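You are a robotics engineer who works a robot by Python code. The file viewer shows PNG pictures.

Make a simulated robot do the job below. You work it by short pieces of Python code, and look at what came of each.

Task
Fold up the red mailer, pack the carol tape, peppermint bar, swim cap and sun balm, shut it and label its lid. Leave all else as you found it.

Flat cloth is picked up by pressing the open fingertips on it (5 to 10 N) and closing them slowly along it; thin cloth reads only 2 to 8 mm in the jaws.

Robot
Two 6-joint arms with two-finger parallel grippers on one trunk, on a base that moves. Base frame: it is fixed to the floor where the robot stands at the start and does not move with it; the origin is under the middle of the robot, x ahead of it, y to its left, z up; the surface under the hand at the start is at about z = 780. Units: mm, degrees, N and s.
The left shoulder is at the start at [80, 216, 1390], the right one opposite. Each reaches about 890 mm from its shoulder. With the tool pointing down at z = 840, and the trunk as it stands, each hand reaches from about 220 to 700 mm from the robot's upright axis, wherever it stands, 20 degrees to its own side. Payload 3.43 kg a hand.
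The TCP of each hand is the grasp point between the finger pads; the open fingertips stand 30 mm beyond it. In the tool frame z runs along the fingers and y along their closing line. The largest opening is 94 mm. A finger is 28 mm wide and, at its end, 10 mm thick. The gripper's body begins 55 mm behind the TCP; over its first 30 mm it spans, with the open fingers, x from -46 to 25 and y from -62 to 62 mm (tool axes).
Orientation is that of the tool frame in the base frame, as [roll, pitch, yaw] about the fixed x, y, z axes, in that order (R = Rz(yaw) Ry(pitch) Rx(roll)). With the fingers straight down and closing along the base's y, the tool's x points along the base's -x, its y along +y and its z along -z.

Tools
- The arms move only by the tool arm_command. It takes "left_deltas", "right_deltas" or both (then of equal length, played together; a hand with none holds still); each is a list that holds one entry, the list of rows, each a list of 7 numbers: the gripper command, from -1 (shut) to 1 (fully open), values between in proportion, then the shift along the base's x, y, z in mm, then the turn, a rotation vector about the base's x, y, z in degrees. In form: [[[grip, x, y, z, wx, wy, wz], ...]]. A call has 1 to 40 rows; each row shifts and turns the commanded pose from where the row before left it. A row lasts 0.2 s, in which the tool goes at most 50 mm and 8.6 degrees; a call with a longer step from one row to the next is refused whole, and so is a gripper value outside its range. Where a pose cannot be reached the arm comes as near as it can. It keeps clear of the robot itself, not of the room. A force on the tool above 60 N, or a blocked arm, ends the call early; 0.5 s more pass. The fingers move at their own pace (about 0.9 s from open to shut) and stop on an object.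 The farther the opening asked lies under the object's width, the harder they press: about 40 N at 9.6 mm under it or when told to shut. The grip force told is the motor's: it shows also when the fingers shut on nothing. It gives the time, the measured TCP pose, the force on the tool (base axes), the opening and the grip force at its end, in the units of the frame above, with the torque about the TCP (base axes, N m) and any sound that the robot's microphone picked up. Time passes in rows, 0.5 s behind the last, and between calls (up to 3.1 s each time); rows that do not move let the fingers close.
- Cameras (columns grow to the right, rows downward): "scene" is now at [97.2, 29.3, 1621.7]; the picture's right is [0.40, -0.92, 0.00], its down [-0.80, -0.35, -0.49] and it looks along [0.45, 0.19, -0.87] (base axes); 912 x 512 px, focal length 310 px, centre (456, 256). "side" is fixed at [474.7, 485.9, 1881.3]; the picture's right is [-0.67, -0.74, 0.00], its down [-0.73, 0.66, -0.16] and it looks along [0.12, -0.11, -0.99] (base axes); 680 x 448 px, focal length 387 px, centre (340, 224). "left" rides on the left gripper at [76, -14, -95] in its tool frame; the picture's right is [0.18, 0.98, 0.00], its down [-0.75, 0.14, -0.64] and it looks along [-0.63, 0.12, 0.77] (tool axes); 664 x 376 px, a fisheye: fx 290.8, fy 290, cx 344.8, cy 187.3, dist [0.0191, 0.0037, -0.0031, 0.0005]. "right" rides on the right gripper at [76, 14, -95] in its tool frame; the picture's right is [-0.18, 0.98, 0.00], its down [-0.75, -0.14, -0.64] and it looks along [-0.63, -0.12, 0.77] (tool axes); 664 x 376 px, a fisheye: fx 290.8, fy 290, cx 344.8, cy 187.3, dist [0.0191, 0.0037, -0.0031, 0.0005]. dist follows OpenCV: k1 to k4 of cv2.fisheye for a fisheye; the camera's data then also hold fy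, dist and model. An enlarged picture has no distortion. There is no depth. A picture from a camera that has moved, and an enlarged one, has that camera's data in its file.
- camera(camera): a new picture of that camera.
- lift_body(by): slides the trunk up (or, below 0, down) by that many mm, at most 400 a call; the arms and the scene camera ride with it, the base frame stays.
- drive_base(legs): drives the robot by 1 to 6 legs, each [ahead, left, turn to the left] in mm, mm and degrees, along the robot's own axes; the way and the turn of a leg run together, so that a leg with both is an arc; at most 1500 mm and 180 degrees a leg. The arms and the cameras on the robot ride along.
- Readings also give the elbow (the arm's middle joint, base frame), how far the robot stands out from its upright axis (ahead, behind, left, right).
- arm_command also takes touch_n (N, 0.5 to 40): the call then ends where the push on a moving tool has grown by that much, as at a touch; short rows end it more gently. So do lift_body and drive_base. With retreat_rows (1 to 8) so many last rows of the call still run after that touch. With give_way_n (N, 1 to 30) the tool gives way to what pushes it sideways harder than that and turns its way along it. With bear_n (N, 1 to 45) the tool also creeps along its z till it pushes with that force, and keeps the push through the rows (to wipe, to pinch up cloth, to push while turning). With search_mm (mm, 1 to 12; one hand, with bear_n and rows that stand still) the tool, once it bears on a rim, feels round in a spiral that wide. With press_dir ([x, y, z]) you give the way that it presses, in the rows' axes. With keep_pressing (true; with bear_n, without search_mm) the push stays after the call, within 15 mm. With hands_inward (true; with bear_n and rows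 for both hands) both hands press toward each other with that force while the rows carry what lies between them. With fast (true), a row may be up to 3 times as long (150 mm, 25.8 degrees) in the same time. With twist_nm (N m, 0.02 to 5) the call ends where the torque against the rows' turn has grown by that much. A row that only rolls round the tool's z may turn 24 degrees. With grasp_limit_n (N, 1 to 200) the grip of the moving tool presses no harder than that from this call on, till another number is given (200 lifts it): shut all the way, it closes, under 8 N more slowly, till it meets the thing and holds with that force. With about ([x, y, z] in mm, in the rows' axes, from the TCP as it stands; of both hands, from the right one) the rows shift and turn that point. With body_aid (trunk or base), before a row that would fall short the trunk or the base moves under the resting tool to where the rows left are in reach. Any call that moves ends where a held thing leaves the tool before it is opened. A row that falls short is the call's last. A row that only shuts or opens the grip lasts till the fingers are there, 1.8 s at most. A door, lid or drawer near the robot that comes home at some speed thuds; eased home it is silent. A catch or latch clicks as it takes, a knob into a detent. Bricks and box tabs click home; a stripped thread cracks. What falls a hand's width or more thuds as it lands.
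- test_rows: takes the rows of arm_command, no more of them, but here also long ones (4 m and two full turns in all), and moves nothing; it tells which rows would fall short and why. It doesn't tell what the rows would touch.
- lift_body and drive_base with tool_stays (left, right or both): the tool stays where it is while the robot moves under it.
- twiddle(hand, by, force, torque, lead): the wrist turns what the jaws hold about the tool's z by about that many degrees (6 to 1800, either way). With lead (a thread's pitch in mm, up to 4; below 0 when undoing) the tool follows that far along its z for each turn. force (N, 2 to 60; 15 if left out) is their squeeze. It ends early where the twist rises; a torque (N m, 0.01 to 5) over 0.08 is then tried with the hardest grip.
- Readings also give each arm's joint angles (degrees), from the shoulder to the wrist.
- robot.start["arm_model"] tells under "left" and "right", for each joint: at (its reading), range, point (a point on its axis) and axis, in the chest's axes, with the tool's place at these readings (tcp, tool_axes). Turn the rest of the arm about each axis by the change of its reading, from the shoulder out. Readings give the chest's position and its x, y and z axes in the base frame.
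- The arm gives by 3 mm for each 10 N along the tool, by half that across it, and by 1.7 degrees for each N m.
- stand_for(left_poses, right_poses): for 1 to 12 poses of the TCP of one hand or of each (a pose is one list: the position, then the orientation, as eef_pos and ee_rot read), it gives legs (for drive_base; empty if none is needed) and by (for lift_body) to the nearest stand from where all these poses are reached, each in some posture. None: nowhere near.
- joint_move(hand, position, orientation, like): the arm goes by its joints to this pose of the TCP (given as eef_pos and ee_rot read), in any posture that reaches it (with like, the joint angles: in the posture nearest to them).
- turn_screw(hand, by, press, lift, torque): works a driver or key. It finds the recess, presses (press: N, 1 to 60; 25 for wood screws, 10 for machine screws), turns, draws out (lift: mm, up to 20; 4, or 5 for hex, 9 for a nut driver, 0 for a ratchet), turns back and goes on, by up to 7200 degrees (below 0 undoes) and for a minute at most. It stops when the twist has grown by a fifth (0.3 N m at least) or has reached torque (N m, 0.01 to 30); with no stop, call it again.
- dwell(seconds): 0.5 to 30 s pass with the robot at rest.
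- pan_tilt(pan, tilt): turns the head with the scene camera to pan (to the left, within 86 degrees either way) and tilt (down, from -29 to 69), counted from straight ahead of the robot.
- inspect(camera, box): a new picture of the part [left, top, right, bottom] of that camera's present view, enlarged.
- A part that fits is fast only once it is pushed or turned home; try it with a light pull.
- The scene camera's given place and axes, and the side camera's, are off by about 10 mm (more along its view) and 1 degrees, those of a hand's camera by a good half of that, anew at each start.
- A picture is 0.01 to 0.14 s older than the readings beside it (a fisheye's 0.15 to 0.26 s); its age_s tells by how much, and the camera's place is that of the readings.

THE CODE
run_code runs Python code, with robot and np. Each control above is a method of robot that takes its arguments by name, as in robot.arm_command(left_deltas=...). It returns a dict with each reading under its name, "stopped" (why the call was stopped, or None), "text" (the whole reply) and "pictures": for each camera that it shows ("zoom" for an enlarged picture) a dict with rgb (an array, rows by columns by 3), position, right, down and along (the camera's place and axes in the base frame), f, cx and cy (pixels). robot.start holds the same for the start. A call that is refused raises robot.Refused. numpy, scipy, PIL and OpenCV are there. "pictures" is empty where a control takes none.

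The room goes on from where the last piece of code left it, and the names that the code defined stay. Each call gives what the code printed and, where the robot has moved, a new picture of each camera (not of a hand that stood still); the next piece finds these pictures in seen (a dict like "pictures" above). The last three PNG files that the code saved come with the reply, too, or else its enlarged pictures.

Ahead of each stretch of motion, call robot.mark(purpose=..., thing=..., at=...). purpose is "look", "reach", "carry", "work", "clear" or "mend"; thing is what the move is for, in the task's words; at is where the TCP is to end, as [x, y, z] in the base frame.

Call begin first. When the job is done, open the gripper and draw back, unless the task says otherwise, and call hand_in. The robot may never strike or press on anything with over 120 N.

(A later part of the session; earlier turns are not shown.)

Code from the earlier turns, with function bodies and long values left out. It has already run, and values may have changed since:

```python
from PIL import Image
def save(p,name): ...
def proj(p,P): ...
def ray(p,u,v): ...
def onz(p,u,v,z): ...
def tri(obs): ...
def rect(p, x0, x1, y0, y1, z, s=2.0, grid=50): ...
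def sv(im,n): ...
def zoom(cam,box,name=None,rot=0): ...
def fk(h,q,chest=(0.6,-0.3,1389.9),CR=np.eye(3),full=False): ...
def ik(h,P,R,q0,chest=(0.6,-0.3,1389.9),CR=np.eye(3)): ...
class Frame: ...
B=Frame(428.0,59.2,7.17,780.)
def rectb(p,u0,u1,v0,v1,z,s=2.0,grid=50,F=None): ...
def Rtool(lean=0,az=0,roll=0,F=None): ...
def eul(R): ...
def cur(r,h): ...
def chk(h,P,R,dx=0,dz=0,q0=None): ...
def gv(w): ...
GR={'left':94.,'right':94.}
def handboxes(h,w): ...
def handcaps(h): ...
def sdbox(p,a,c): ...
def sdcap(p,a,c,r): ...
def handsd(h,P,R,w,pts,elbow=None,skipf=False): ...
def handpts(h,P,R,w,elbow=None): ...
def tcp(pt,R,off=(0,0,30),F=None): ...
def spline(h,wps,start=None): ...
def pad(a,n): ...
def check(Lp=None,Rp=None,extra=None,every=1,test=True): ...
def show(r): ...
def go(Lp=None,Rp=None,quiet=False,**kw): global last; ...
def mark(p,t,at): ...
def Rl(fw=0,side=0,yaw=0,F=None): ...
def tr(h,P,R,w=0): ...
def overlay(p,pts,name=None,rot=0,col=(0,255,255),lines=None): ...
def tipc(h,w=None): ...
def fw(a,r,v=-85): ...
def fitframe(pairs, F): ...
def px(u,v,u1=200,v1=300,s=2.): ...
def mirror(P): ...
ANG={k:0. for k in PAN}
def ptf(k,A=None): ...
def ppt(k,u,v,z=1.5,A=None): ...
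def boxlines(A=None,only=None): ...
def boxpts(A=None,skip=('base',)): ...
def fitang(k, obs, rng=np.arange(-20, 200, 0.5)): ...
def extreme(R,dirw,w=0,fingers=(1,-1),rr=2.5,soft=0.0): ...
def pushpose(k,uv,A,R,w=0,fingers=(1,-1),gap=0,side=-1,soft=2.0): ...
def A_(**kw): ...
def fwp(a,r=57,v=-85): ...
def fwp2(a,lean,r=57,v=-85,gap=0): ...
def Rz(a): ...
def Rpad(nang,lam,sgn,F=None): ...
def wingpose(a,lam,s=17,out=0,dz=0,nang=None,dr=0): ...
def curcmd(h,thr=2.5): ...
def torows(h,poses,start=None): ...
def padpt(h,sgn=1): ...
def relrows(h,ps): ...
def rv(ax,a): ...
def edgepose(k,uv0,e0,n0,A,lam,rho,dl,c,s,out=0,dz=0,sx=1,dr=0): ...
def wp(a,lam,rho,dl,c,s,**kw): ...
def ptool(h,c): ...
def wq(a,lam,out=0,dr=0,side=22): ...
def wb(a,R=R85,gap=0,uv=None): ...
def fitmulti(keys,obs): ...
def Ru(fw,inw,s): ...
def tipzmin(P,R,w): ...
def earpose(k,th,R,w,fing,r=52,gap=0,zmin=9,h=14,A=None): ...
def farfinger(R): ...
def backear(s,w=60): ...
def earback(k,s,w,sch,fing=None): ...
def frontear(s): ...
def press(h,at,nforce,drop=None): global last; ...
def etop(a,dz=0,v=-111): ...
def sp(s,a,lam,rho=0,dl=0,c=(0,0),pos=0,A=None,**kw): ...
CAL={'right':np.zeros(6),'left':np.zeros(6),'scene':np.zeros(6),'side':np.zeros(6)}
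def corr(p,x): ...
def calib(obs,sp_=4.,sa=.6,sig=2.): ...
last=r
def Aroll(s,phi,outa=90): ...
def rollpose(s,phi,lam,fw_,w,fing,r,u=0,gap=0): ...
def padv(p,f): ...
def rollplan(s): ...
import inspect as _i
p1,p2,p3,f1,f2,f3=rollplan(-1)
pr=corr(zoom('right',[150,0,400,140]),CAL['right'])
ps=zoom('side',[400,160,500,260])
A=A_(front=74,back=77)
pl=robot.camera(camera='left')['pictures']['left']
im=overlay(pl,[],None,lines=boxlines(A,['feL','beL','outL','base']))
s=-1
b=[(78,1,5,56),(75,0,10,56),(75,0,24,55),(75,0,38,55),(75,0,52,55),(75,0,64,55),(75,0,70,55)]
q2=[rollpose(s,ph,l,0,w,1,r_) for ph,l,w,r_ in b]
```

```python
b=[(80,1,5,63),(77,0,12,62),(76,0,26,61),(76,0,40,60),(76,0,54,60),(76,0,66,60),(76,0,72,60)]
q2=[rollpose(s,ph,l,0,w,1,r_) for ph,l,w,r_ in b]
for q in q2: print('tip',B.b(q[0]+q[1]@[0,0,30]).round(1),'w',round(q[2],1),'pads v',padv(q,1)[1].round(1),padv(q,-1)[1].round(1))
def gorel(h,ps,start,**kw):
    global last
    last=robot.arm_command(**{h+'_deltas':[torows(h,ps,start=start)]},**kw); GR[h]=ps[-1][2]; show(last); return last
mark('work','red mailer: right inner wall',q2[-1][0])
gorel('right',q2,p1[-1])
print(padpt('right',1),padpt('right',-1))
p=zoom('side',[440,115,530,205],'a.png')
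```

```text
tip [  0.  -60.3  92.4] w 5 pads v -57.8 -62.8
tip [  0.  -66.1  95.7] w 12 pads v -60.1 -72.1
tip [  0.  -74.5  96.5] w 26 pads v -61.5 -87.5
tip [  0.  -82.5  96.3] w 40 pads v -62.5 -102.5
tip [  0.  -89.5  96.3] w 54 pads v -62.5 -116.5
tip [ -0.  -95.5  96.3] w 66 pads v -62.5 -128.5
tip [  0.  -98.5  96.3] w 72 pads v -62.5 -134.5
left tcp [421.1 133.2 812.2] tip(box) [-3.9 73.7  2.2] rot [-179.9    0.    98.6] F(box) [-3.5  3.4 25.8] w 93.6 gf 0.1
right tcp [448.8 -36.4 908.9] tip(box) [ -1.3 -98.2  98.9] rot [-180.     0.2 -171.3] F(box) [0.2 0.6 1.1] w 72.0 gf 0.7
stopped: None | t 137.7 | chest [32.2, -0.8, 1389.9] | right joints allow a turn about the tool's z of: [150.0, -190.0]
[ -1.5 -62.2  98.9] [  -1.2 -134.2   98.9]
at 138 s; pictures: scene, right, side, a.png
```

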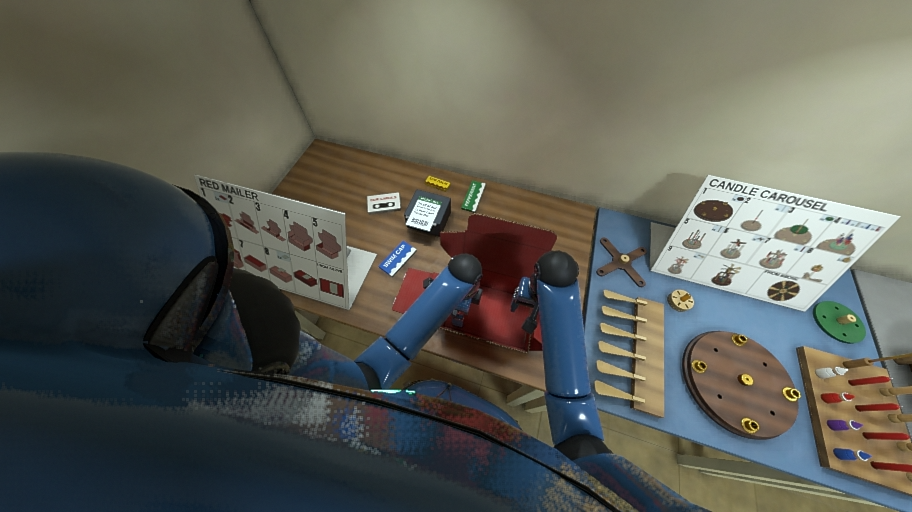

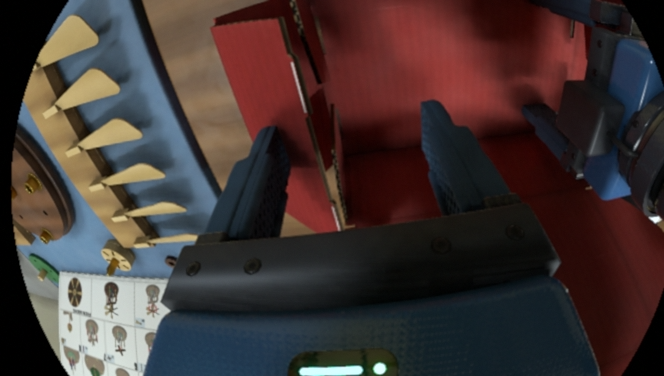

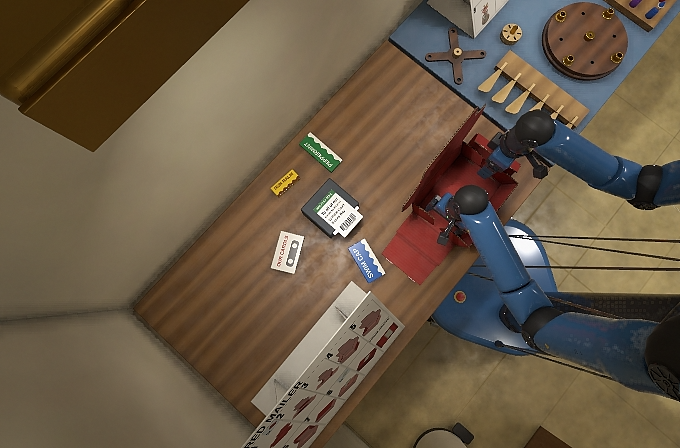

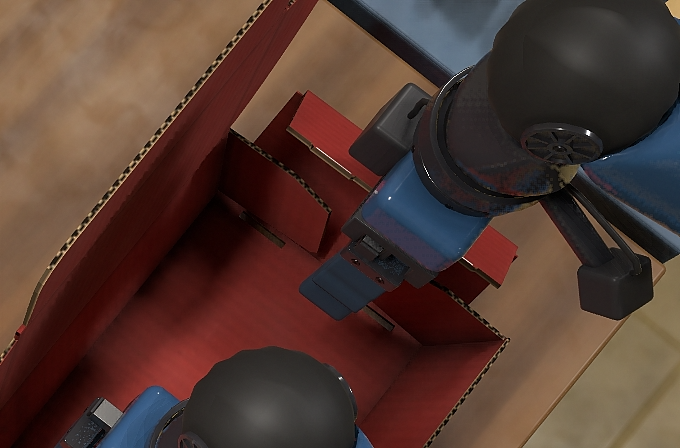

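```python
ps=zoom('side',[440,115,530,205]); pr=robot.camera(camera='right')['pictures']['right']; prc=corr(pr,CAL['right'])
from scipy.optimize import least_squares
def f(x):
    A=A_(outR=x[0],stripR=x[1],inR=x[2]); o=[]
    for p,k,uv,z,q in [(ps,'inR',(72.5,-198),0,(307,91)),(ps,'inR',(69.5,-268.5),1.5,(287,130)),(ps,'inR',(-69.5,-268.5),1.5,(499,287)),(ps,'inR',(-72.5,-198),0,(518,249)),(prc,'inR',(-69.5,-268.5),1.5,(281,17)),(prc,'inR',(-72.5,-198),0,(212,27))]:
        o+=list(proj(p,B.w(ppt(k,*uv,z,A)))-q)
    return np.r_[o,(x[1]-x[2])*.05]
sol=least_squares(f,[60,35,35]); print(sol.x,sol.fun.round(1))
A=A_(outR=sol.x[0],stripR=sol.x[1],inR=sol.x[2])
print(ppt('outR',0,-191,0,A),ppt('inR',0,-198,0,A),ppt('inR',0,-268.5,0,A))
overlay(ps,[],'a.png',lines=boxlines(A,['outR','inR','feR','beR','front','back']))
im=overlay(prc,[],None,lines=boxlines(A,['outR','inR','feR','beR'])); Image.fromarray(im).resize((1328,752),Image.BICUBIC).save('c.png')
```

```text
[43.4 79.  13.3] [ 1.8 -1.3  1.3 -2.3 -0.9 -1.4 -1.  -3.3  2.2 -2.8  1.4 -3.4  3.3]
[   0.  -172.1   50.5] [   0.  -168.4   58.6] [   0.  -117.9  107.9]
at 138 s; pictures: a.png, c.png
```

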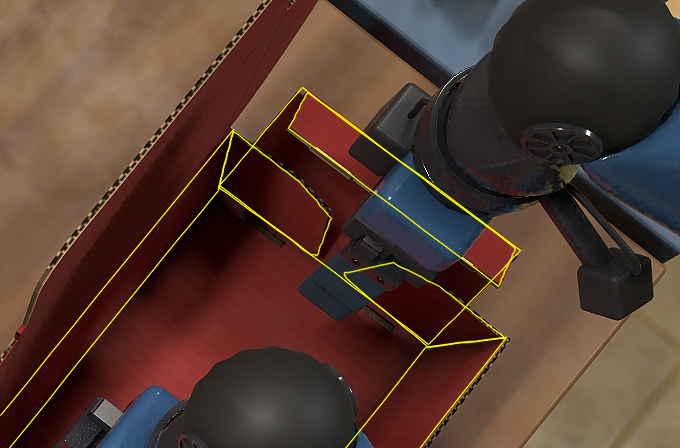

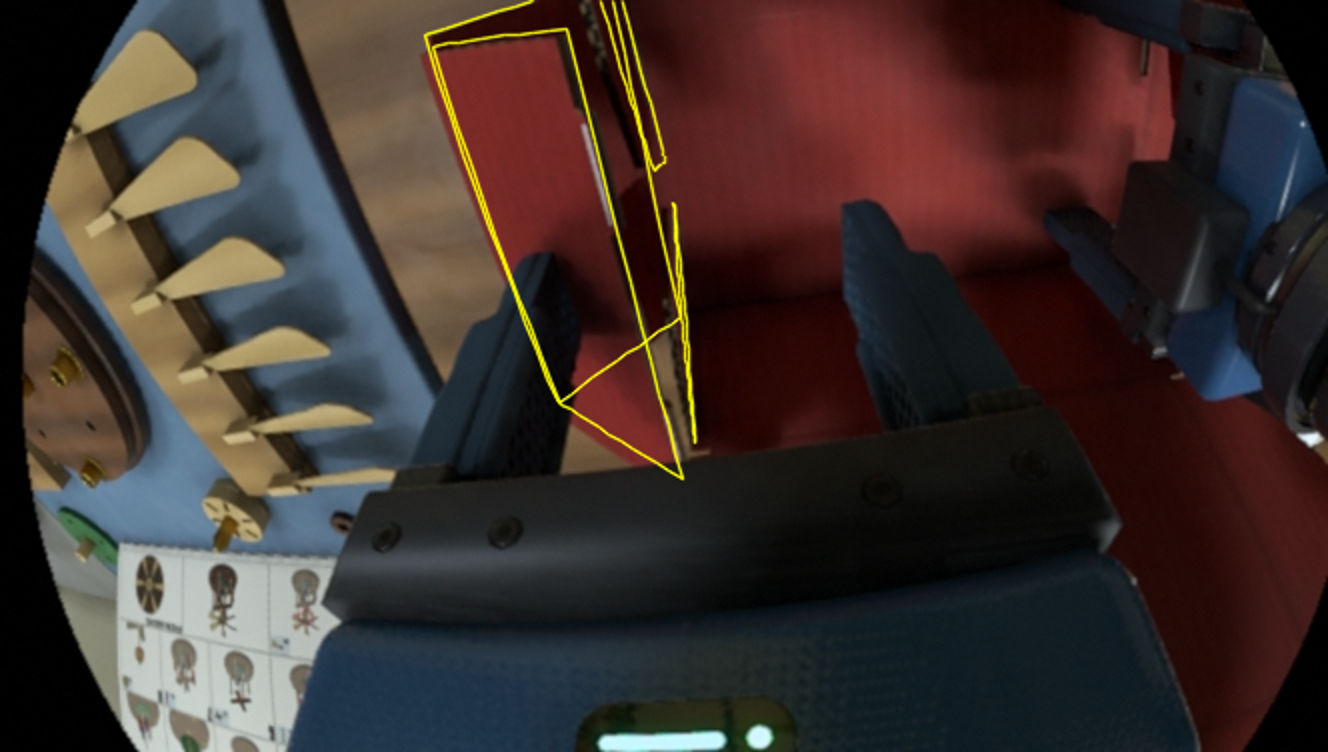

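```python
p=zoom('right',[200,70,360,230],'a.png')
p=zoom('scene',[500,290,580,365],'b.png')
print(last['right_ft_force'],last['right_wrist_torque'],last['right_grip_force'])
```

```text
[0.1, 0.6, 1.1] [-0.05, -0.01, 0.01] 0.7
at 138 s; pictures: a.png, b.png
```

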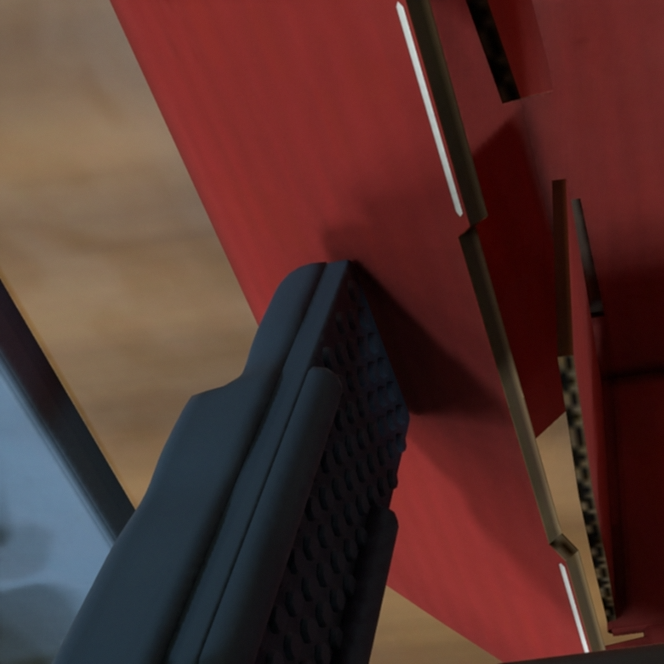

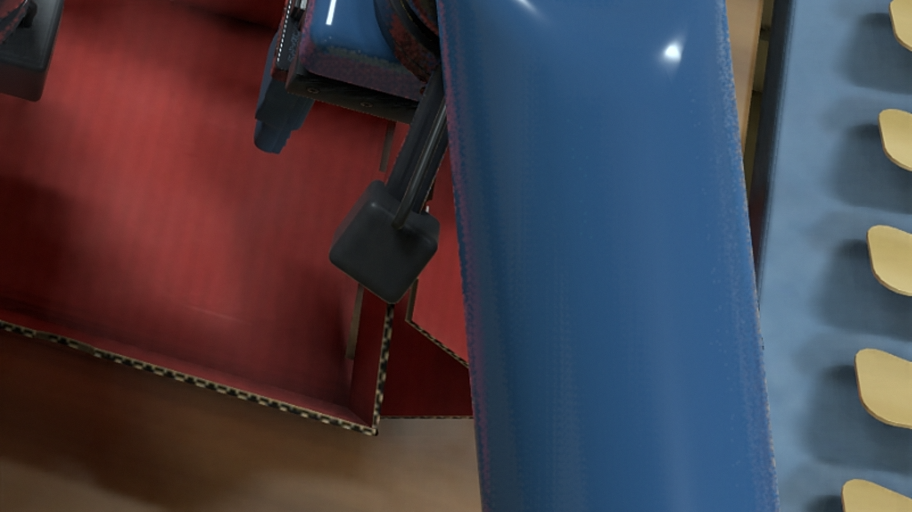

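```python
ps=zoom('side',[440,115,530,205]); pz=corr(zoom('right',[200,70,360,230]),CAL['right'])
Po=padpt('right',-1)
def f(x):
    A=A_(outR=x[0],stripR=x[1],inR=x[2]); o=[]
    for p,k,uv,z,q,wt in [(ps,'inR',(72.5,-198),0,(307,91),1),(ps,'inR',(69.5,-268.5),1.5,(287,130),1),(ps,'inR',(-69.5,-268.5),1.5,(499,287),1),(ps,'inR',(-72.5,-198),0,(518,249),1),(prc,'inR',(-69.5,-268.5),1.5,(281,17),.5),(prc,'inR',(-72.5,-198),0,(212,27),.5)]:
        o+=list((proj(p,B.w(ppt(k,*uv,z,A)))-q)*wt)
    Rk,t=ptf('inR',A); l=Rk.T@(Po-t)
    return np.r_[o,(x[1]-x[2])*.15,(l[2]+0.5)*3]
sol=least_squares(f,[44,45,45]); print(sol.x,sol.x.sum(),sol.fun.round(1))
A=A_(outR=sol.x[0],stripR=sol.x[1],inR=sol.x[2]); Rk,t=ptf('inR',A); print('contact flat',Rk.T@(Po-t))
print(ppt('outR',0,-191,0,A),ppt('inR',0,-198,0,A),ppt('inR',0,-268.5,0,A))
# free edge by the right camera, on the fitted plane
n=B.R@Rk[:,2]; X0=B.w(t)
for q in [(458,240),(548,545),(355,262),(410,410)]:
    D=ray(pz,*q); X=pz['position']+D*((X0-pz['position'])@n)/(D@n); print(q,Rk.T@(B.b(X)-t))
```

```text
[52.5 41.  41.3] 134.7673588358292 [ 1.8 -0.6  2.6 -2.9  2.4 -0.5  0.8 -1.2  4.6 -1.4  1.9 -1.8 -0.  -3.3]
contact flat [  -1.2 -240.7   -1.6]
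[   0.  -163.7   58.5] [   0.  -163.1   67.4] [   0.  -113.5  117.5]
(458, 240) [ -22.4 -262.9   -0. ]
(548, 545) [  27.8 -264.6   -0. ]
(355, 262) [ -12.4 -235.5   -0. ]
(410, 410) [  13.4 -236.6   -0. ]
at 138 s; pictures: 313_zoom.png, 314_zoom.png
```

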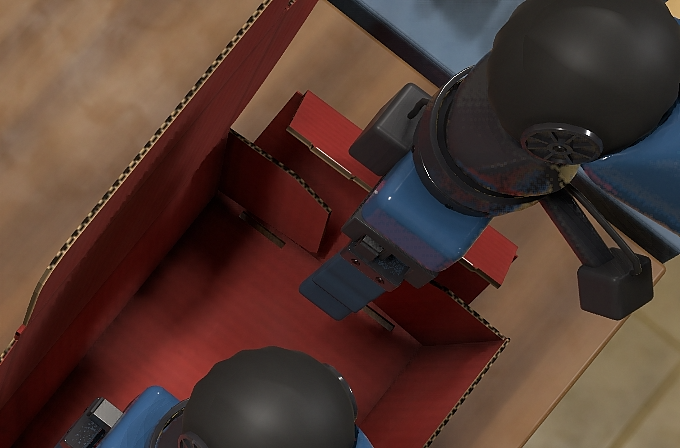

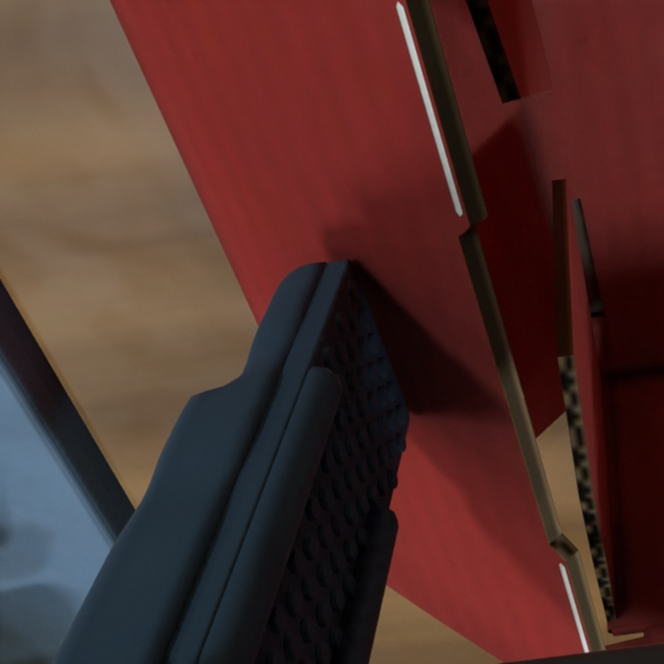

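```python
def p2d(s,vz,lam,w,fing,off=(0,0),u=0):
    """pose with finger 'fing' point (off[0] behind pad, off[1] above tip) at box (u,v,z); lam: tip points inward"""
    R=Rl(0,-s*lam,0); c=np.array([0,fing*(w/2+off[0]),30-off[1]])
    return (B.w([u,vz[0],vz[1]])-R@c,R,w)
def Aw(s,a,psi):
    n_='L' if s==1 else 'R'; return A_(**{'out'+n_:a,'strip'+n_:(psi-a)/2,'in'+n_:(psi-a)/2})
def straddle(s,a,psi,lam,r,gap=0,u=0):
    n_='L' if s==1 else 'R'; A=Aw(s,a,psi); R=Rl(0,-s*lam,0); Rb=B.R.T@R
    Rk,t=ptf('in'+n_,A); X=Rk@[u,s*(198+r),0]+t; n=-Rk[:,2]
    X=X+n*1.5                                   # centre of the rounded pad edge
    pad_=X+Rb@[0,s*1.5,1.5]                     # corner of inner pad
    H=np.array([ppt(k+n_,0,s*v,z,A) for k,v in (('out',191),('strip',191),('strip',198),('in',198)) for z in (0,3)]+[ppt('out'+n_,0,s*v,0,A) for v in range(120,191,4)])
    L=(H-pad_)@Rb; m=L[:,2]<0.5
    w=(s*L[m,1]).max()+gap if m.any() else (s*L[:,1]).max()+gap
    top=L[np.argmax(s*L[:8,1])][2]
    return (B.w(pad_-Rb@[0,-s*w/2,30]),R,w),round(-top,1)
def lead(ps,k=1):
    ws=[p[2] for p in ps]; ws=ws[k:]+[ws[-1]]*k
    return [(p[0],p[1],w) for p,w in zip(ps,ws)]
s=-1; vz=Po[1:]+[-1,1]
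t1=[p2d(s,vz,l,w,-1,(1,1)) for l,w in [(7,66),(15,58),(23,50),(31,42),(39,35),(46,28),(49,16),(49,5)]]
Pi=B.b(t1[-1][0]+t1[-1][1]@[0,2.5+7,27])[1:]; Pi=Pi+np.array([.7,-.7])*1.0
t2=[p2d(s,Pi,l,w,1,(7,3)) for l,w in [(43,5),(40,18),(40,34),(40,50),(40,62),(40,66)]]
T=lead(t1+t2)
for q in t1+t2: print('w',round(q[2],1),'outer',padv(q,-1).round(1),'inner',padv(q,1).round(1))
U=[]
for a,psi,lam,r_,gap in [(53,146,40,47,11),(54,158,40,48,6),(55,160,39,48,0),(63,162,36,48,0),(72,165,32,48,0),(81,167,28,48,0),(87,169,25,48,0)]:
    q,ov=straddle(s,a,psi,lam,r_,gap); U.append(q); print(a,psi,lam,'w',round(q[2],1),'ov',ov,'outer',padv(q,-1).round(1),'inner',padv(q,1).round(1))
check(None,T+U,extra=boxpts(A_(outR=0)))
```

```text
w 66 outer [   0.  -134.1   99. ] inner [ -0.  -68.6 107.1]
w 58 outer [  -0.  -134.    99.2] inner [  0.  -77.9 114.2]
w 50 outer [   0.  -133.9   99.4] inner [  0.  -87.8 118.9]
w 42 outer [  -0.  -133.8   99.6] inner [  0.  -97.8 121.2]
w 35 outer [  -0.  -133.8   99.8] inner [  -0.  -106.6  121.8]
w 28 outer [   0.  -133.8   99.9] inner [   0.  -114.3  120.1]
w 16 outer [   0.  -133.8  100. ] inner [  -0.  -123.3  112.1]
w 5 outer [   0.  -133.8  100. ] inner [   0.  -130.5  103.8]
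w 5 outer [   0.  -134.2   99.9] inner [   0.  -130.5  103.4]
w 18 outer [   0.  -144.7   92. ] inner [   0.  -130.9  103.5]
w 34 outer [   0.  -156.9   81.7] inner [   0.  -130.9  103.5]
w 50 outer [   0.  -169.2   71.4] inner [   0.  -130.9  103.5]
w 62 outer [   0.  -178.4   63.7] inner [   0.  -130.9  103.5]
w 66 outer [   0.  -181.5   61.1] inner [  -0.  -130.9  103.5]
53 146 40 w 62.9 ov -1.0 outer [  -0.  -171.8   53. ] inner [   0.  -123.7   93.4]
54 158 40 w 58.9 ov 9.7 outer [  -0.  -160.9   48.1] inner [   0.  -115.8   85.9]
55 160 39 w 53.0 ov 10.5 outer [   0.  -155.1   51.8] inner [   0.  -113.9   85.1]
63 162 36 w 53.6 ov 10.1 outer [   0.  -147.5   57.1] inner [   0.  -104.1   88.6]
72 165 32 w 54.5 ov 9.6 outer [  -0.  -138.3   61.4] inner [ -0.  -92.1  90.3]
81 167 28 w 55.5 ov 8.2 outer [  -0.  -129.1   65. ] inner [ -0.  -80.   91.1]
87 169 25 w 56.1 ov 7.6 outer [   0.  -122.5   66.3] inner [  0.  -71.7  90. ]
right n 21 ikerr 0.0 qmin [ -23.6    0.8    0.    94.7    7.2 -110.    -3.9] qmax [   4.4    4.4    0.   108.5   49.7 -100.8   17.6] dq 8.5 step 13.0 8.0
   {'feR': (15, 20), 'beR': (14, 20)}
   hands apart 85 at 0
    every row is in reach
at 138 s; pictures: scene, side
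```

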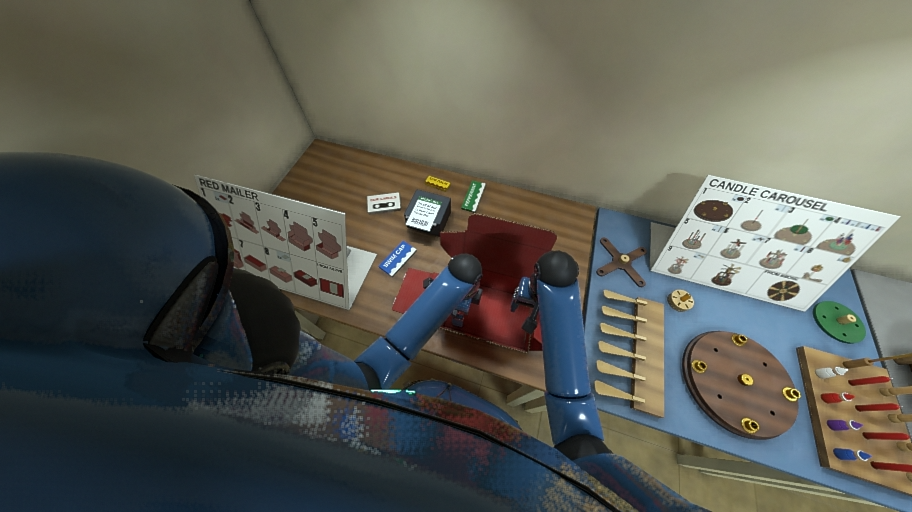

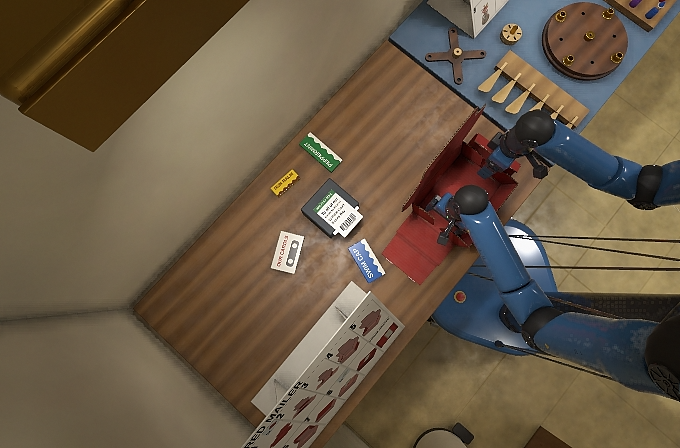

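```python
mark('mend','red mailer: right side wall that sprang back',T[-1][0])
go(None,T)
print(padpt('right',1),padpt('right',-1))
p=zoom('side',[440,105,540,205]); overlay(p,[],'a.png',lines=boxlines(Aw(-1,52,135),['outR','inR']))
```

```text
left tcp [421.3 134.3 811.6] tip(box) [-3.5 74.7  1.6] rot [-179.9    0.    98.6] F(box) [-4.2  4.  25.3] w 93.6 gf 0.1
right tcp [ 462.8 -111.9  885.2] tip(box) [   1.2 -155.6   82.3] rot [ 139.8   -0.1 -171.3] F(box) [ 0.7 -1.7  3.1] w 65.7 gf 0.0
stopped: None | t 140.8 | chest [32.0, -0.9, 1389.9] | right joints allow a turn about the tool's z of: [170.0, -160.0]
[   1.1 -130.5  103.5] [   1.2 -180.6   61.1]
at 141 s; pictures: scene, right, side, a.png
```

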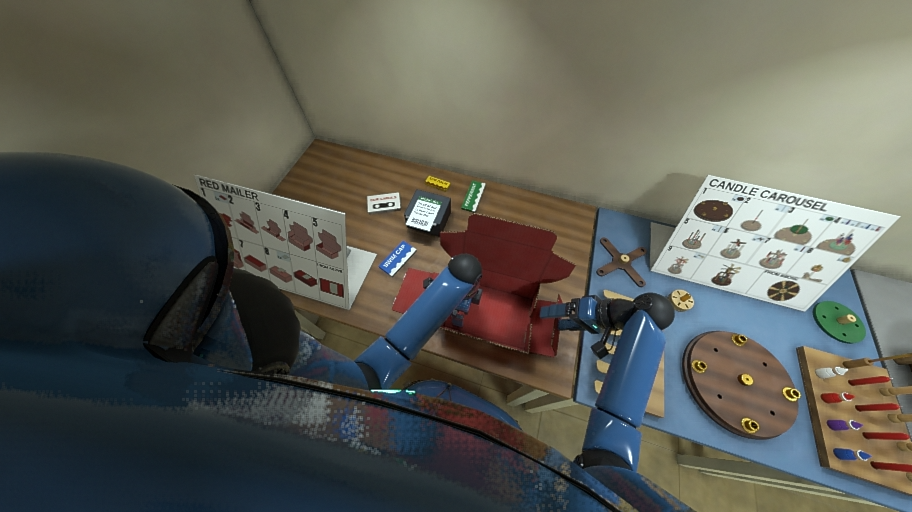

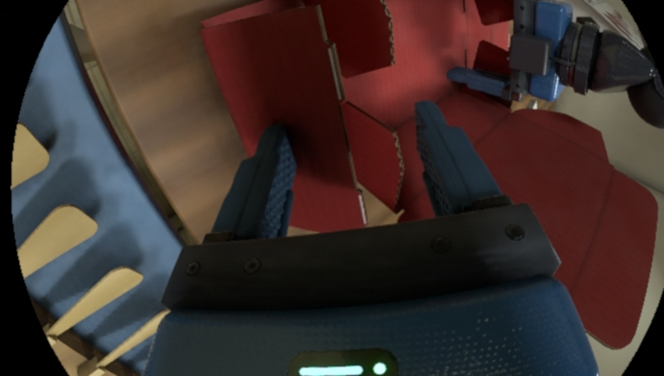

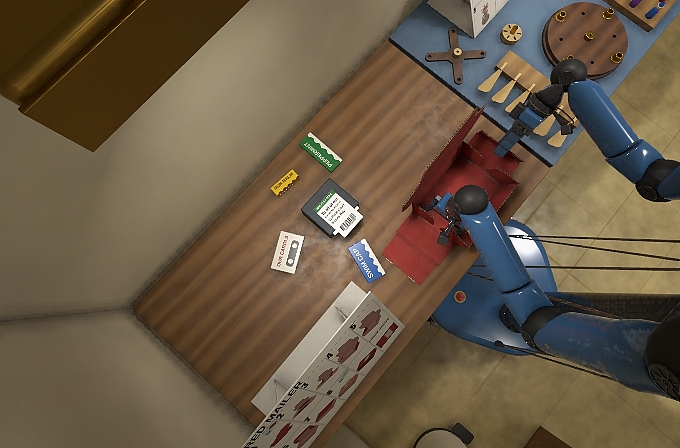

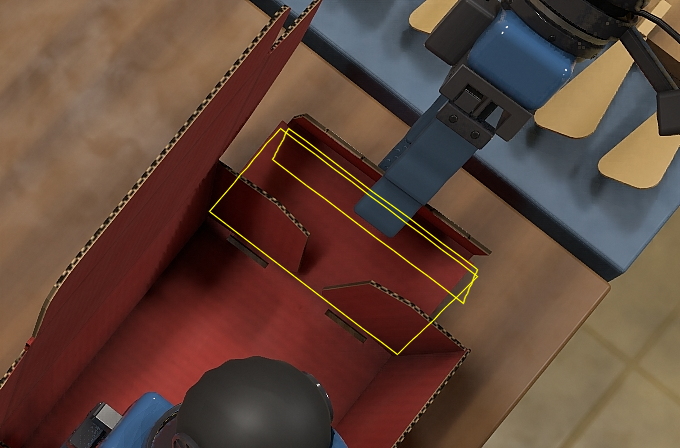

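```python
ps=zoom('side',[455,125,535,195],'a.png'); pr=robot.camera(camera='right')['pictures']['right']; prc=corr(pr,CAL['right'])
pc=zoom('scene',[510,285,590,365],'b.png')
Image.fromarray(pr['rgb']).resize((1328,752),Image.BICUBIC).save('c.png')
print(last['right_ft_force'],last['right_wrist_torque'],CAL['scene'])
```

```text
[0.9, -1.6, 3.1] [-0.04, 0.01, -0.05] [0. 0. 0. 0. 0. 0.]
at 141 s; pictures: a.png, b.png, c.png
```

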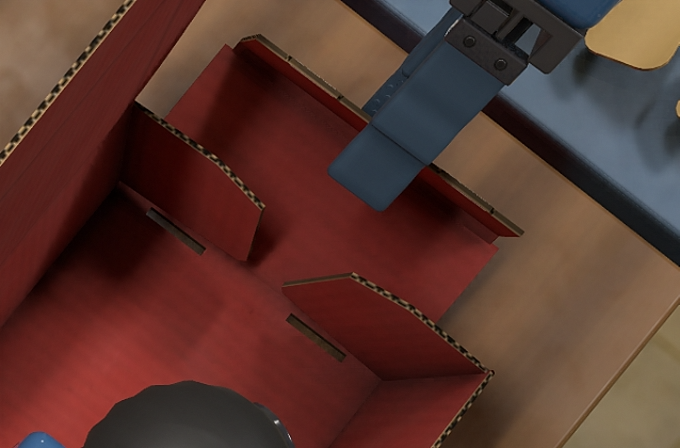

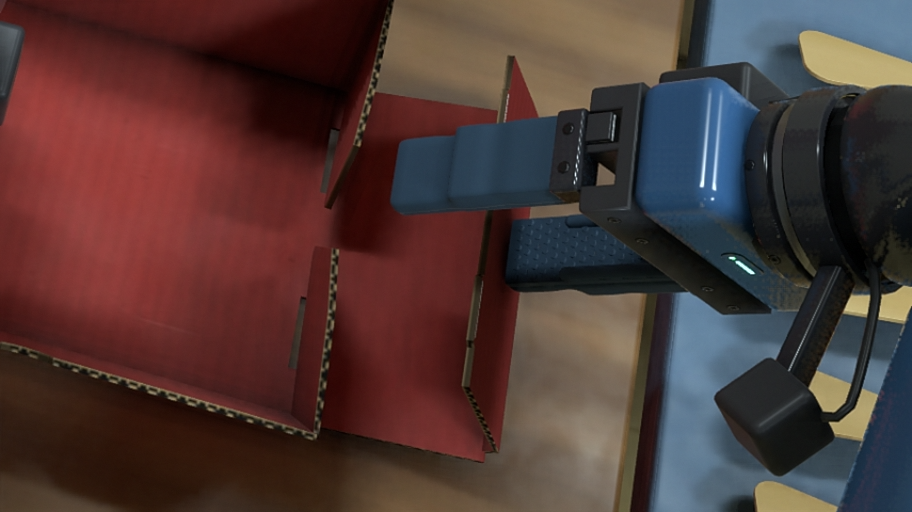

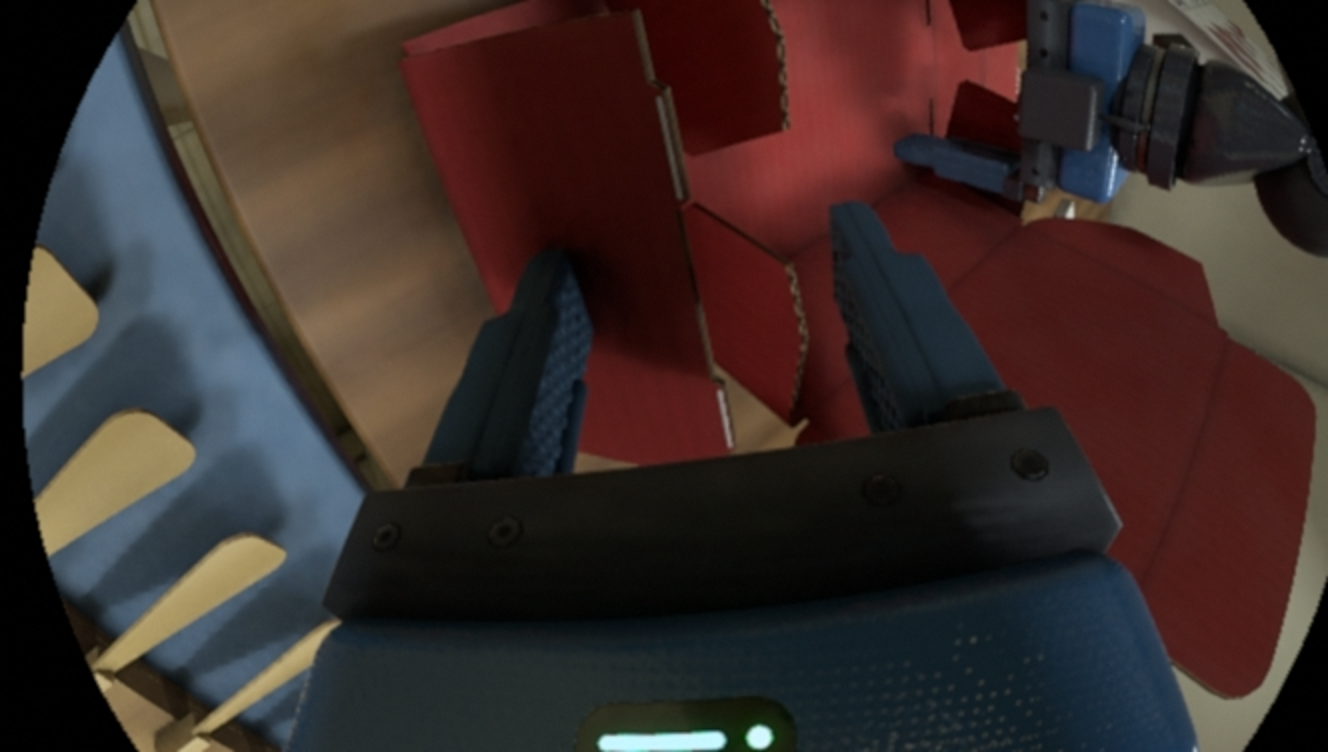

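```python
Po=padpt('right',-1)
def f(x):
    A=A_(outR=x[0],stripR=x[1],inR=x[2]); o=[]
    for p,k,uv,z,q,wt in [(ps,'outR',(76.5,-191),3,(225,44),1),(ps,'outR',(-76.5,-191),3,(498,248),1),(ps,'inR',(69.5,-268.5),1.5,(244,39),1),(ps,'inR',(-69.5,-268.5),1.5,(521,234),1),
        (pc,'outR',(-76.5,-191),0,(484+x[3],461+x[4]),.6),(pc,'inR',(-72.5,-198),0,(498+x[3],451+x[4]),.6),(pc,'inR',(-69.5,-268.5),1.5,(467+x[3],387+x[4]),.6),(pc,'inR',(69.5,-268.5),1.5,(511+x[3],57+x[4]),.6),(pc,'base',(-40,-111.5),3,(298+x[3],333+x[4]),.6),
        (prc,'inR',(-69.5,-268.5),1.5,(319,5),.7),(prc,'inR',(-72.5,-198),0,(201,31),.7),(prc,'outR',(-76.5,-191),0,(201,21),.7)]:
        o+=list((proj(p,B.w(ppt(k,*uv,z,A)))-q)*wt)
    return np.r_[o,(x[1]-x[2])*.05]
sol=least_squares(f,[30,45,45,0,0]); print(sol.x,sol.x[:3].sum(),sol.fun.round(0))
A=A_(outR=sol.x[0],stripR=sol.x[1],inR=sol.x[2]); Rk,t=ptf('inR',A); print('contact flat',Rk.T@(Po-t),Po)
print(ppt('outR',0,-191,0,A),ppt('inR',0,-198,0,A),ppt('inR',0,-268.5,0,A))
overlay(ps,[],'a.png',lines=boxlines(A,['outR','inR','feR','beR','front','back','base']))
```

```text
[ 11.2  40.1  64.4  -0.5 -22.7] 115.77700117924917 [-1.  4. -2.  4. 12.  1. -2.  3. -0.  0.  3.  0. -0. -1. -4.  0.  1.  0.
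 -0. -4. -1. -4.  2. -3. -1.]
contact flat [   1.2 -239.7   -3.8] [   1.2 -180.6   61.1]
[   0.  -189.9   14.3] [   0.  -195.3   21.8] [   0.  -164.7   85.3]
at 141 s; pictures: a.png
```

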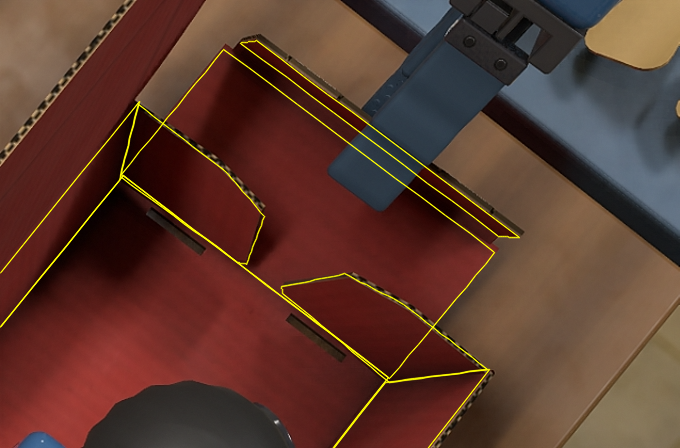

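```python
S1=[p2d(-1,vz_,l,w,-1) for vz_,l,w in [((-187,65),42,76),((-196,66),45,90),((-205,60),48,94),((-209,48),51,94),((-208,36),53,94),((-203,27),55,94)]]
check(None,S1)
mark('mend','red mailer: right side wall',S1[-1][0])
go(None,lead(S1))
ps=zoom('side',[455,115,545,195],'a.png'); pr=seen['right'] if False else robot.camera(camera='right')['pictures']['right']; prc=corr(pr,CAL['right'])
pc=zoom('scene',[510,285,590,365],'b.png')
Image.fromarray(pr['rgb']).resize((1328,752),Image.BICUBIC).save('c.png')
```

```text
right n 6 ikerr 0.0 qmin [   5.3    2.4    0.    81.4   42.5 -108.3  -15.1] qmax [  12.9    5.6    0.    96.8   52.3 -105.7   -4. ] dq 4.5 step 13.5 3.0
   {'blades': (28, 5), 'table': (19, 5)}
   hands apart 150 at 0
    every row is in reach
left tcp [421.3 134.3 811.6] tip(box) [-3.5 74.7  1.6] rot [-179.9    0.    98.6] F(box) [-4.7  3.9 26. ] w 93.6 gf 0.0
right tcp [ 464.6 -138.9  862.8] tip(box) [  -0.9 -177.3   65.6] rot [ 125.    -0.3 -171.7] F(box) [ 0.5 -0.3  0.4] w 93.8 gf 0.0
stopped: None | t 142.5 | chest [32.2, -0.7, 1389.9] | right joints allow a turn about the tool's z of: [180.0, -150.0]
at 142 s; pictures: scene, right, side, a.png, b.png, c.png
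```

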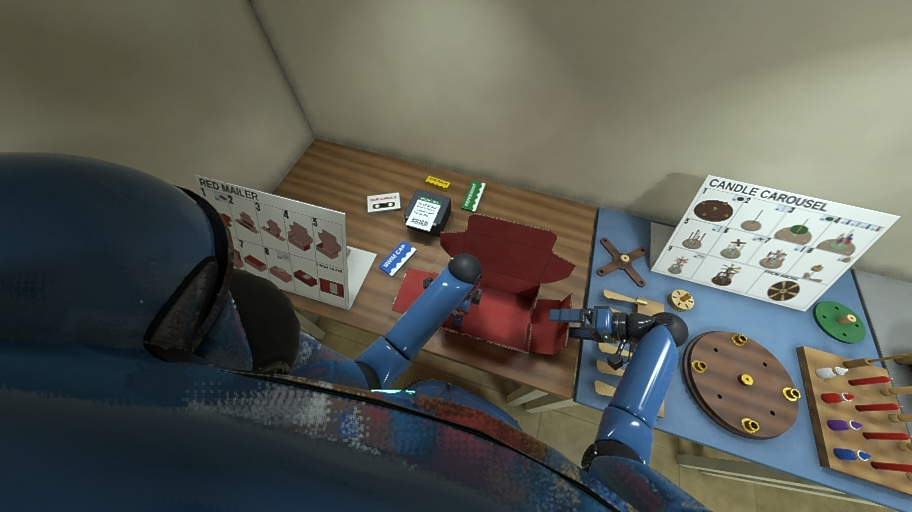

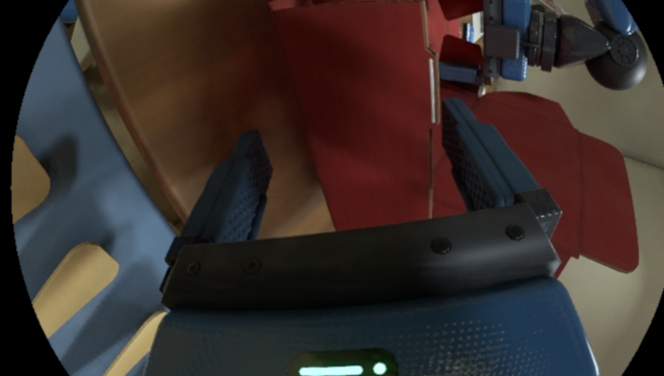

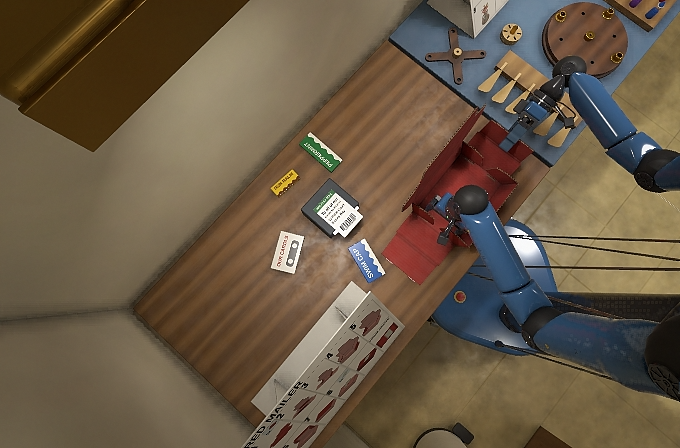

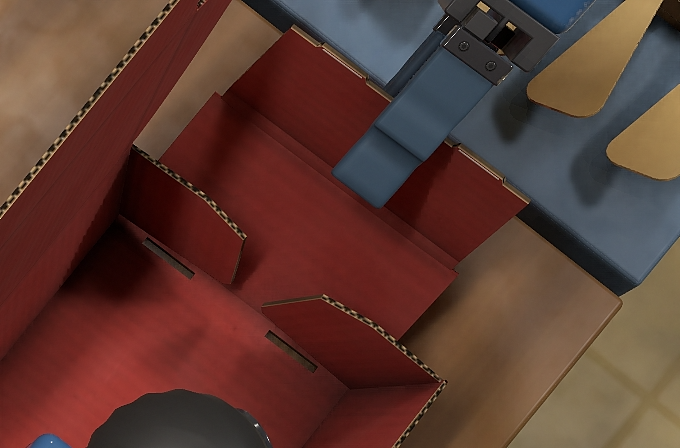

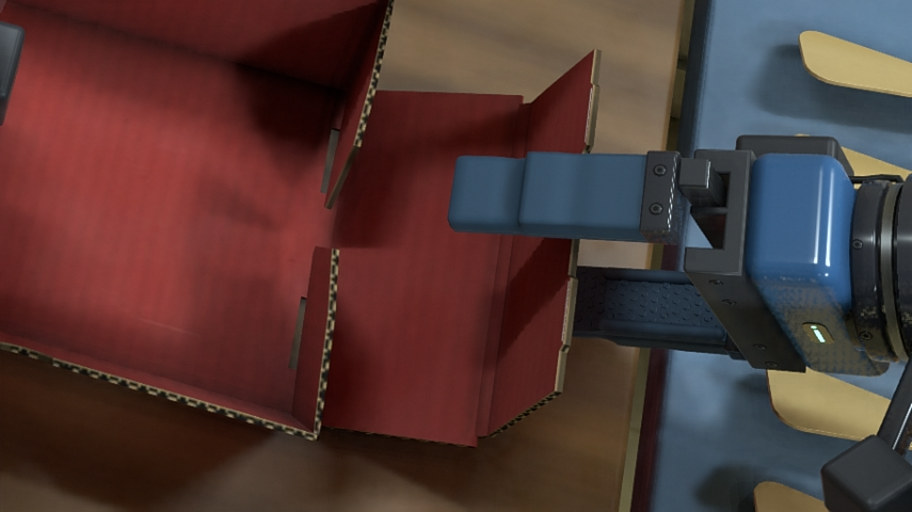

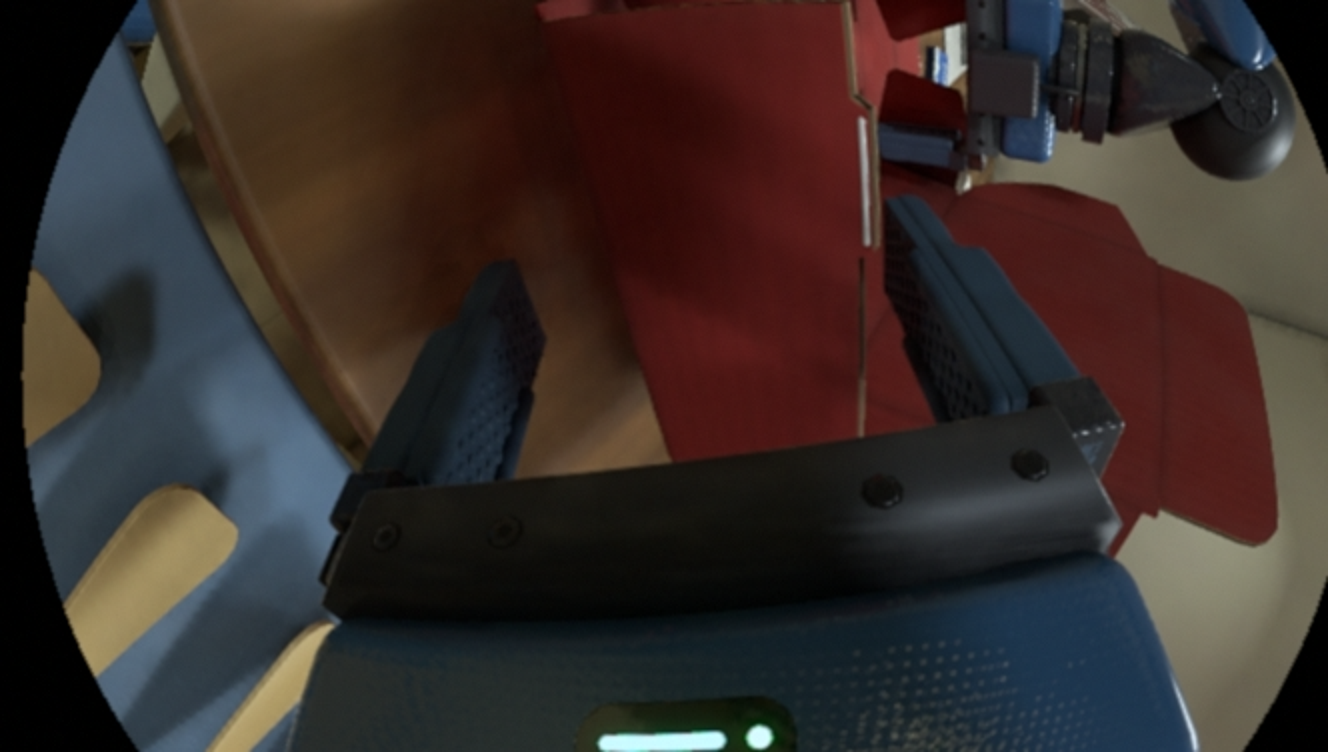

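```python
def f(x):
    A=A_(outR=x[0],stripR=x[1],inR=x[2]); o=[]
    for p,k,uv,z,q,wt in [(ps,'outR',(76.5,-191),3,(216,92),1),(ps,'outR',(-76.5,-191),3,(458,273),1),(ps,'inR',(69.5,-268.5),3,(293,28),1),(ps,'inR',(-69.5,-268.5),3,(528,204),1),(ps,'inR',(72.5,-198),3,(227,91),1),(ps,'inR',(-72.5,-198),3,(458,262),1),
        (pc,'outR',(-76.5,-191),1.5,(476+x[3],445+x[4]),.6),(pc,'outR',(76.5,-191),3,(523+x[3],96+x[4]),.6),(pc,'inR',(-72.5,-198),1.5,(491+x[3],436+x[4]),.6),(pc,'inR',(-69.5,-268.5),1.5,(559+x[3],393+x[4]),.6),(pc,'inR',(69.5,-268.5),1.5,(597+x[3],51+x[4]),.6),(pc,'base',(-40,-111.5),3,(298+x[3],333+x[4]),.6),
        (prc,'inR',(-69.5,-268.5),1.5,(423,1),.7),(prc,'inR',(-72.5,-198),0,(272,11),.7)]:
        o+=list((proj(p,B.w(ppt(k,*uv,z,A)))-q)*wt)
    return np.r_[o,(x[1]-x[2])*.05]
sol=least_squares(f,[30,25,25,0,0]); print(sol.x,sol.x[:3].sum(),sol.fun.round(0))
A=A_(outR=sol.x[0],stripR=sol.x[1],inR=sol.x[2])
print(ppt('outR',0,-191,0,A),ppt('inR',0,-198,0,A),ppt('inR',0,-268.5,0,A))
overlay(ps,[],'a.png',lines=boxlines(A,['outR','inR','feR','beR','front','back','base']))
```

```text
[ 29.   32.3  24.1   0.2 -25.3] 85.36191674770303 [-1.  2. -0.  2. -1.  0.  1. -0.  1. -0.  1.  2.  1.  1. -4.  1.  1. -0.
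  2. -3. -1. -1.  1.  2. -1. -4. -1. -3.  0.]
[   0.  -182.6   35.6] [   0.  -186.7   42.9] [   0.  -192.4  113.2]
at 142 s; pictures: a.png
```

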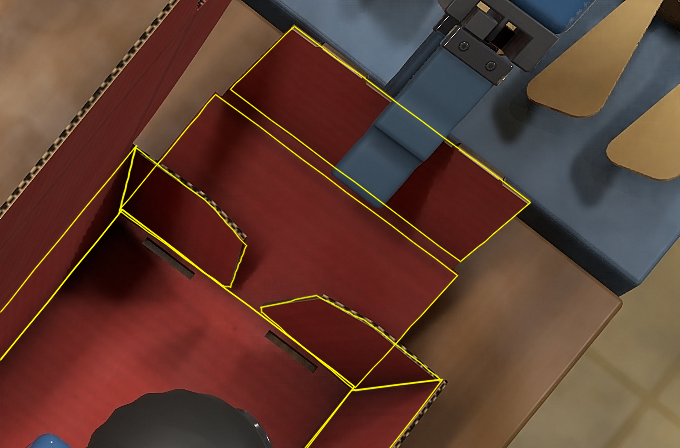

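```python
def two(s,a,h,psi,r,go_=0,gi=0,u=0):
    """both pad edges: outer on outer wall at height h, inner on inner wall at r"""
    n_='L' if s==1 else 'R'; A=Aw(s,a,psi)
    O=ppt('out'+n_,u,s*(118+h),-1.2-go_,A); I=ppt('in'+n_,u,s*(198+r),-1.2-gi,A)   # centres of rounded edges
    d=I-O; lam=np.degrees(np.arctan2(d[2],-s*d[1])); w=np.linalg.norm(d)-2.4
    R=Rl(0,-s*lam,0); return (B.w((O+I)/2)-R@[0,0,28.8],R,w),lam
def outer(s,a,h,lam,w,go_=0,u=0):
    n_='L' if s==1 else 'R'; O=ppt('out'+n_,u,s*(118+h),-1.2-go_,Aw(s,a,a))
    return p2d(s,O[1:],lam,w,s,(1.2,1.2),u)
def clear_in(s,q,a,psi):
    n_='L' if s==1 else 'R'; Rk,t=ptf('in'+n_,Aw(s,a,psi)); l=Rk.T@(padv(q,-s)-t); return round(s*l[1]-198,1),round(-l[2],1)
S2=[p2d(-1,(-191,22.5),55,94,-1),p2d(-1,(-179,21.5),55,94,-1)]
for a,l,w in [(28,55,94),(38,55,94),(50,54,94),(62,53,94),(73,52,90),(82,51,78),(87,49,66)]:
    q=outer(-1,a,61,l,w); S2.append(q); print(a,l,w,'inner pad r,gap',clear_in(-1,q,a,a+56),clear_in(-1,q,a,a+50),padv(q,-1).round(1))
for psi in (144,152,160,167):
    q,l=two(-1,87,61,psi,49); S2.append(q); print(psi,round(l,1),round(q[2],1),padv(q,-1).round(1),padv(q,1).round(1))
check(None,S2,extra=boxpts(A_(outR=0)))
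```

```text
28 55 94 inner pad r,gap (np.float64(55.9), np.float64(-76.6)) (np.float64(47.9), np.float64(-82.4)) [   0.  -171.5   28. ]
38 55 94 inner pad r,gap (np.float64(65.9), np.float64(-63.3)) (np.float64(59.2), np.float64(-70.2)) [  -0.  -166.1   37.2]
50 54 94 inner pad r,gap (np.float64(73.9), np.float64(-46.9)) (np.float64(68.9), np.float64(-54.7)) [   0.  -157.6   46.8]
62 53 94 inner pad r,gap (np.float64(78.7), np.float64(-29.3)) (np.float64(75.5), np.float64(-37.7)) [   0.  -147.3   54.3]
73 52 90 inner pad r,gap (np.float64(76.1), np.float64(-12.8)) (np.float64(74.6), np.float64(-21.1)) [   0.  -136.7   59.3]
82 51 78 inner pad r,gap (np.float64(63.3), np.float64(-2.0)) (np.float64(63.0), np.float64(-9.0)) [   0.  -127.5   61.7]
87 49 66 inner pad r,gap (np.float64(50.9), np.float64(-0.4)) (np.float64(50.8), np.float64(-6.1)) [  -0.  -122.2   62.4]
144 48.9 63.2 [  -0.  -122.2   62.4] [  0.  -80.6 110. ]
152 42.5 62.1 [  -0.  -122.2   62.2] [ -0.  -76.4 104.2]
160 36.1 60.8 [   0.  -122.2   62. ] [ -0.  -73.1  97.9]
167 30.4 59.5 [   0.  -122.2   61.8] [ -0.  -70.9  92. ]
right n 13 ikerr 0.0 qmin [ -10.3    0.7    0.    81.3   30.9 -103.9  -14.6] qmax [ 11.3   5.    0.  101.2  53.8 -99.3   7.8] dq 6.4 step 14.1 6.4
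   {'blades': (32, 0), 'table': (13, 1), 'feR': (15, 12), 'beR': (14, 12), 'outR': (12, 1), 'stripR': (13, 0), 'inR': (13, 0)}
   hands apart 89 at 12
    every row is in reach
at 142 s; pictures: scene, side
```

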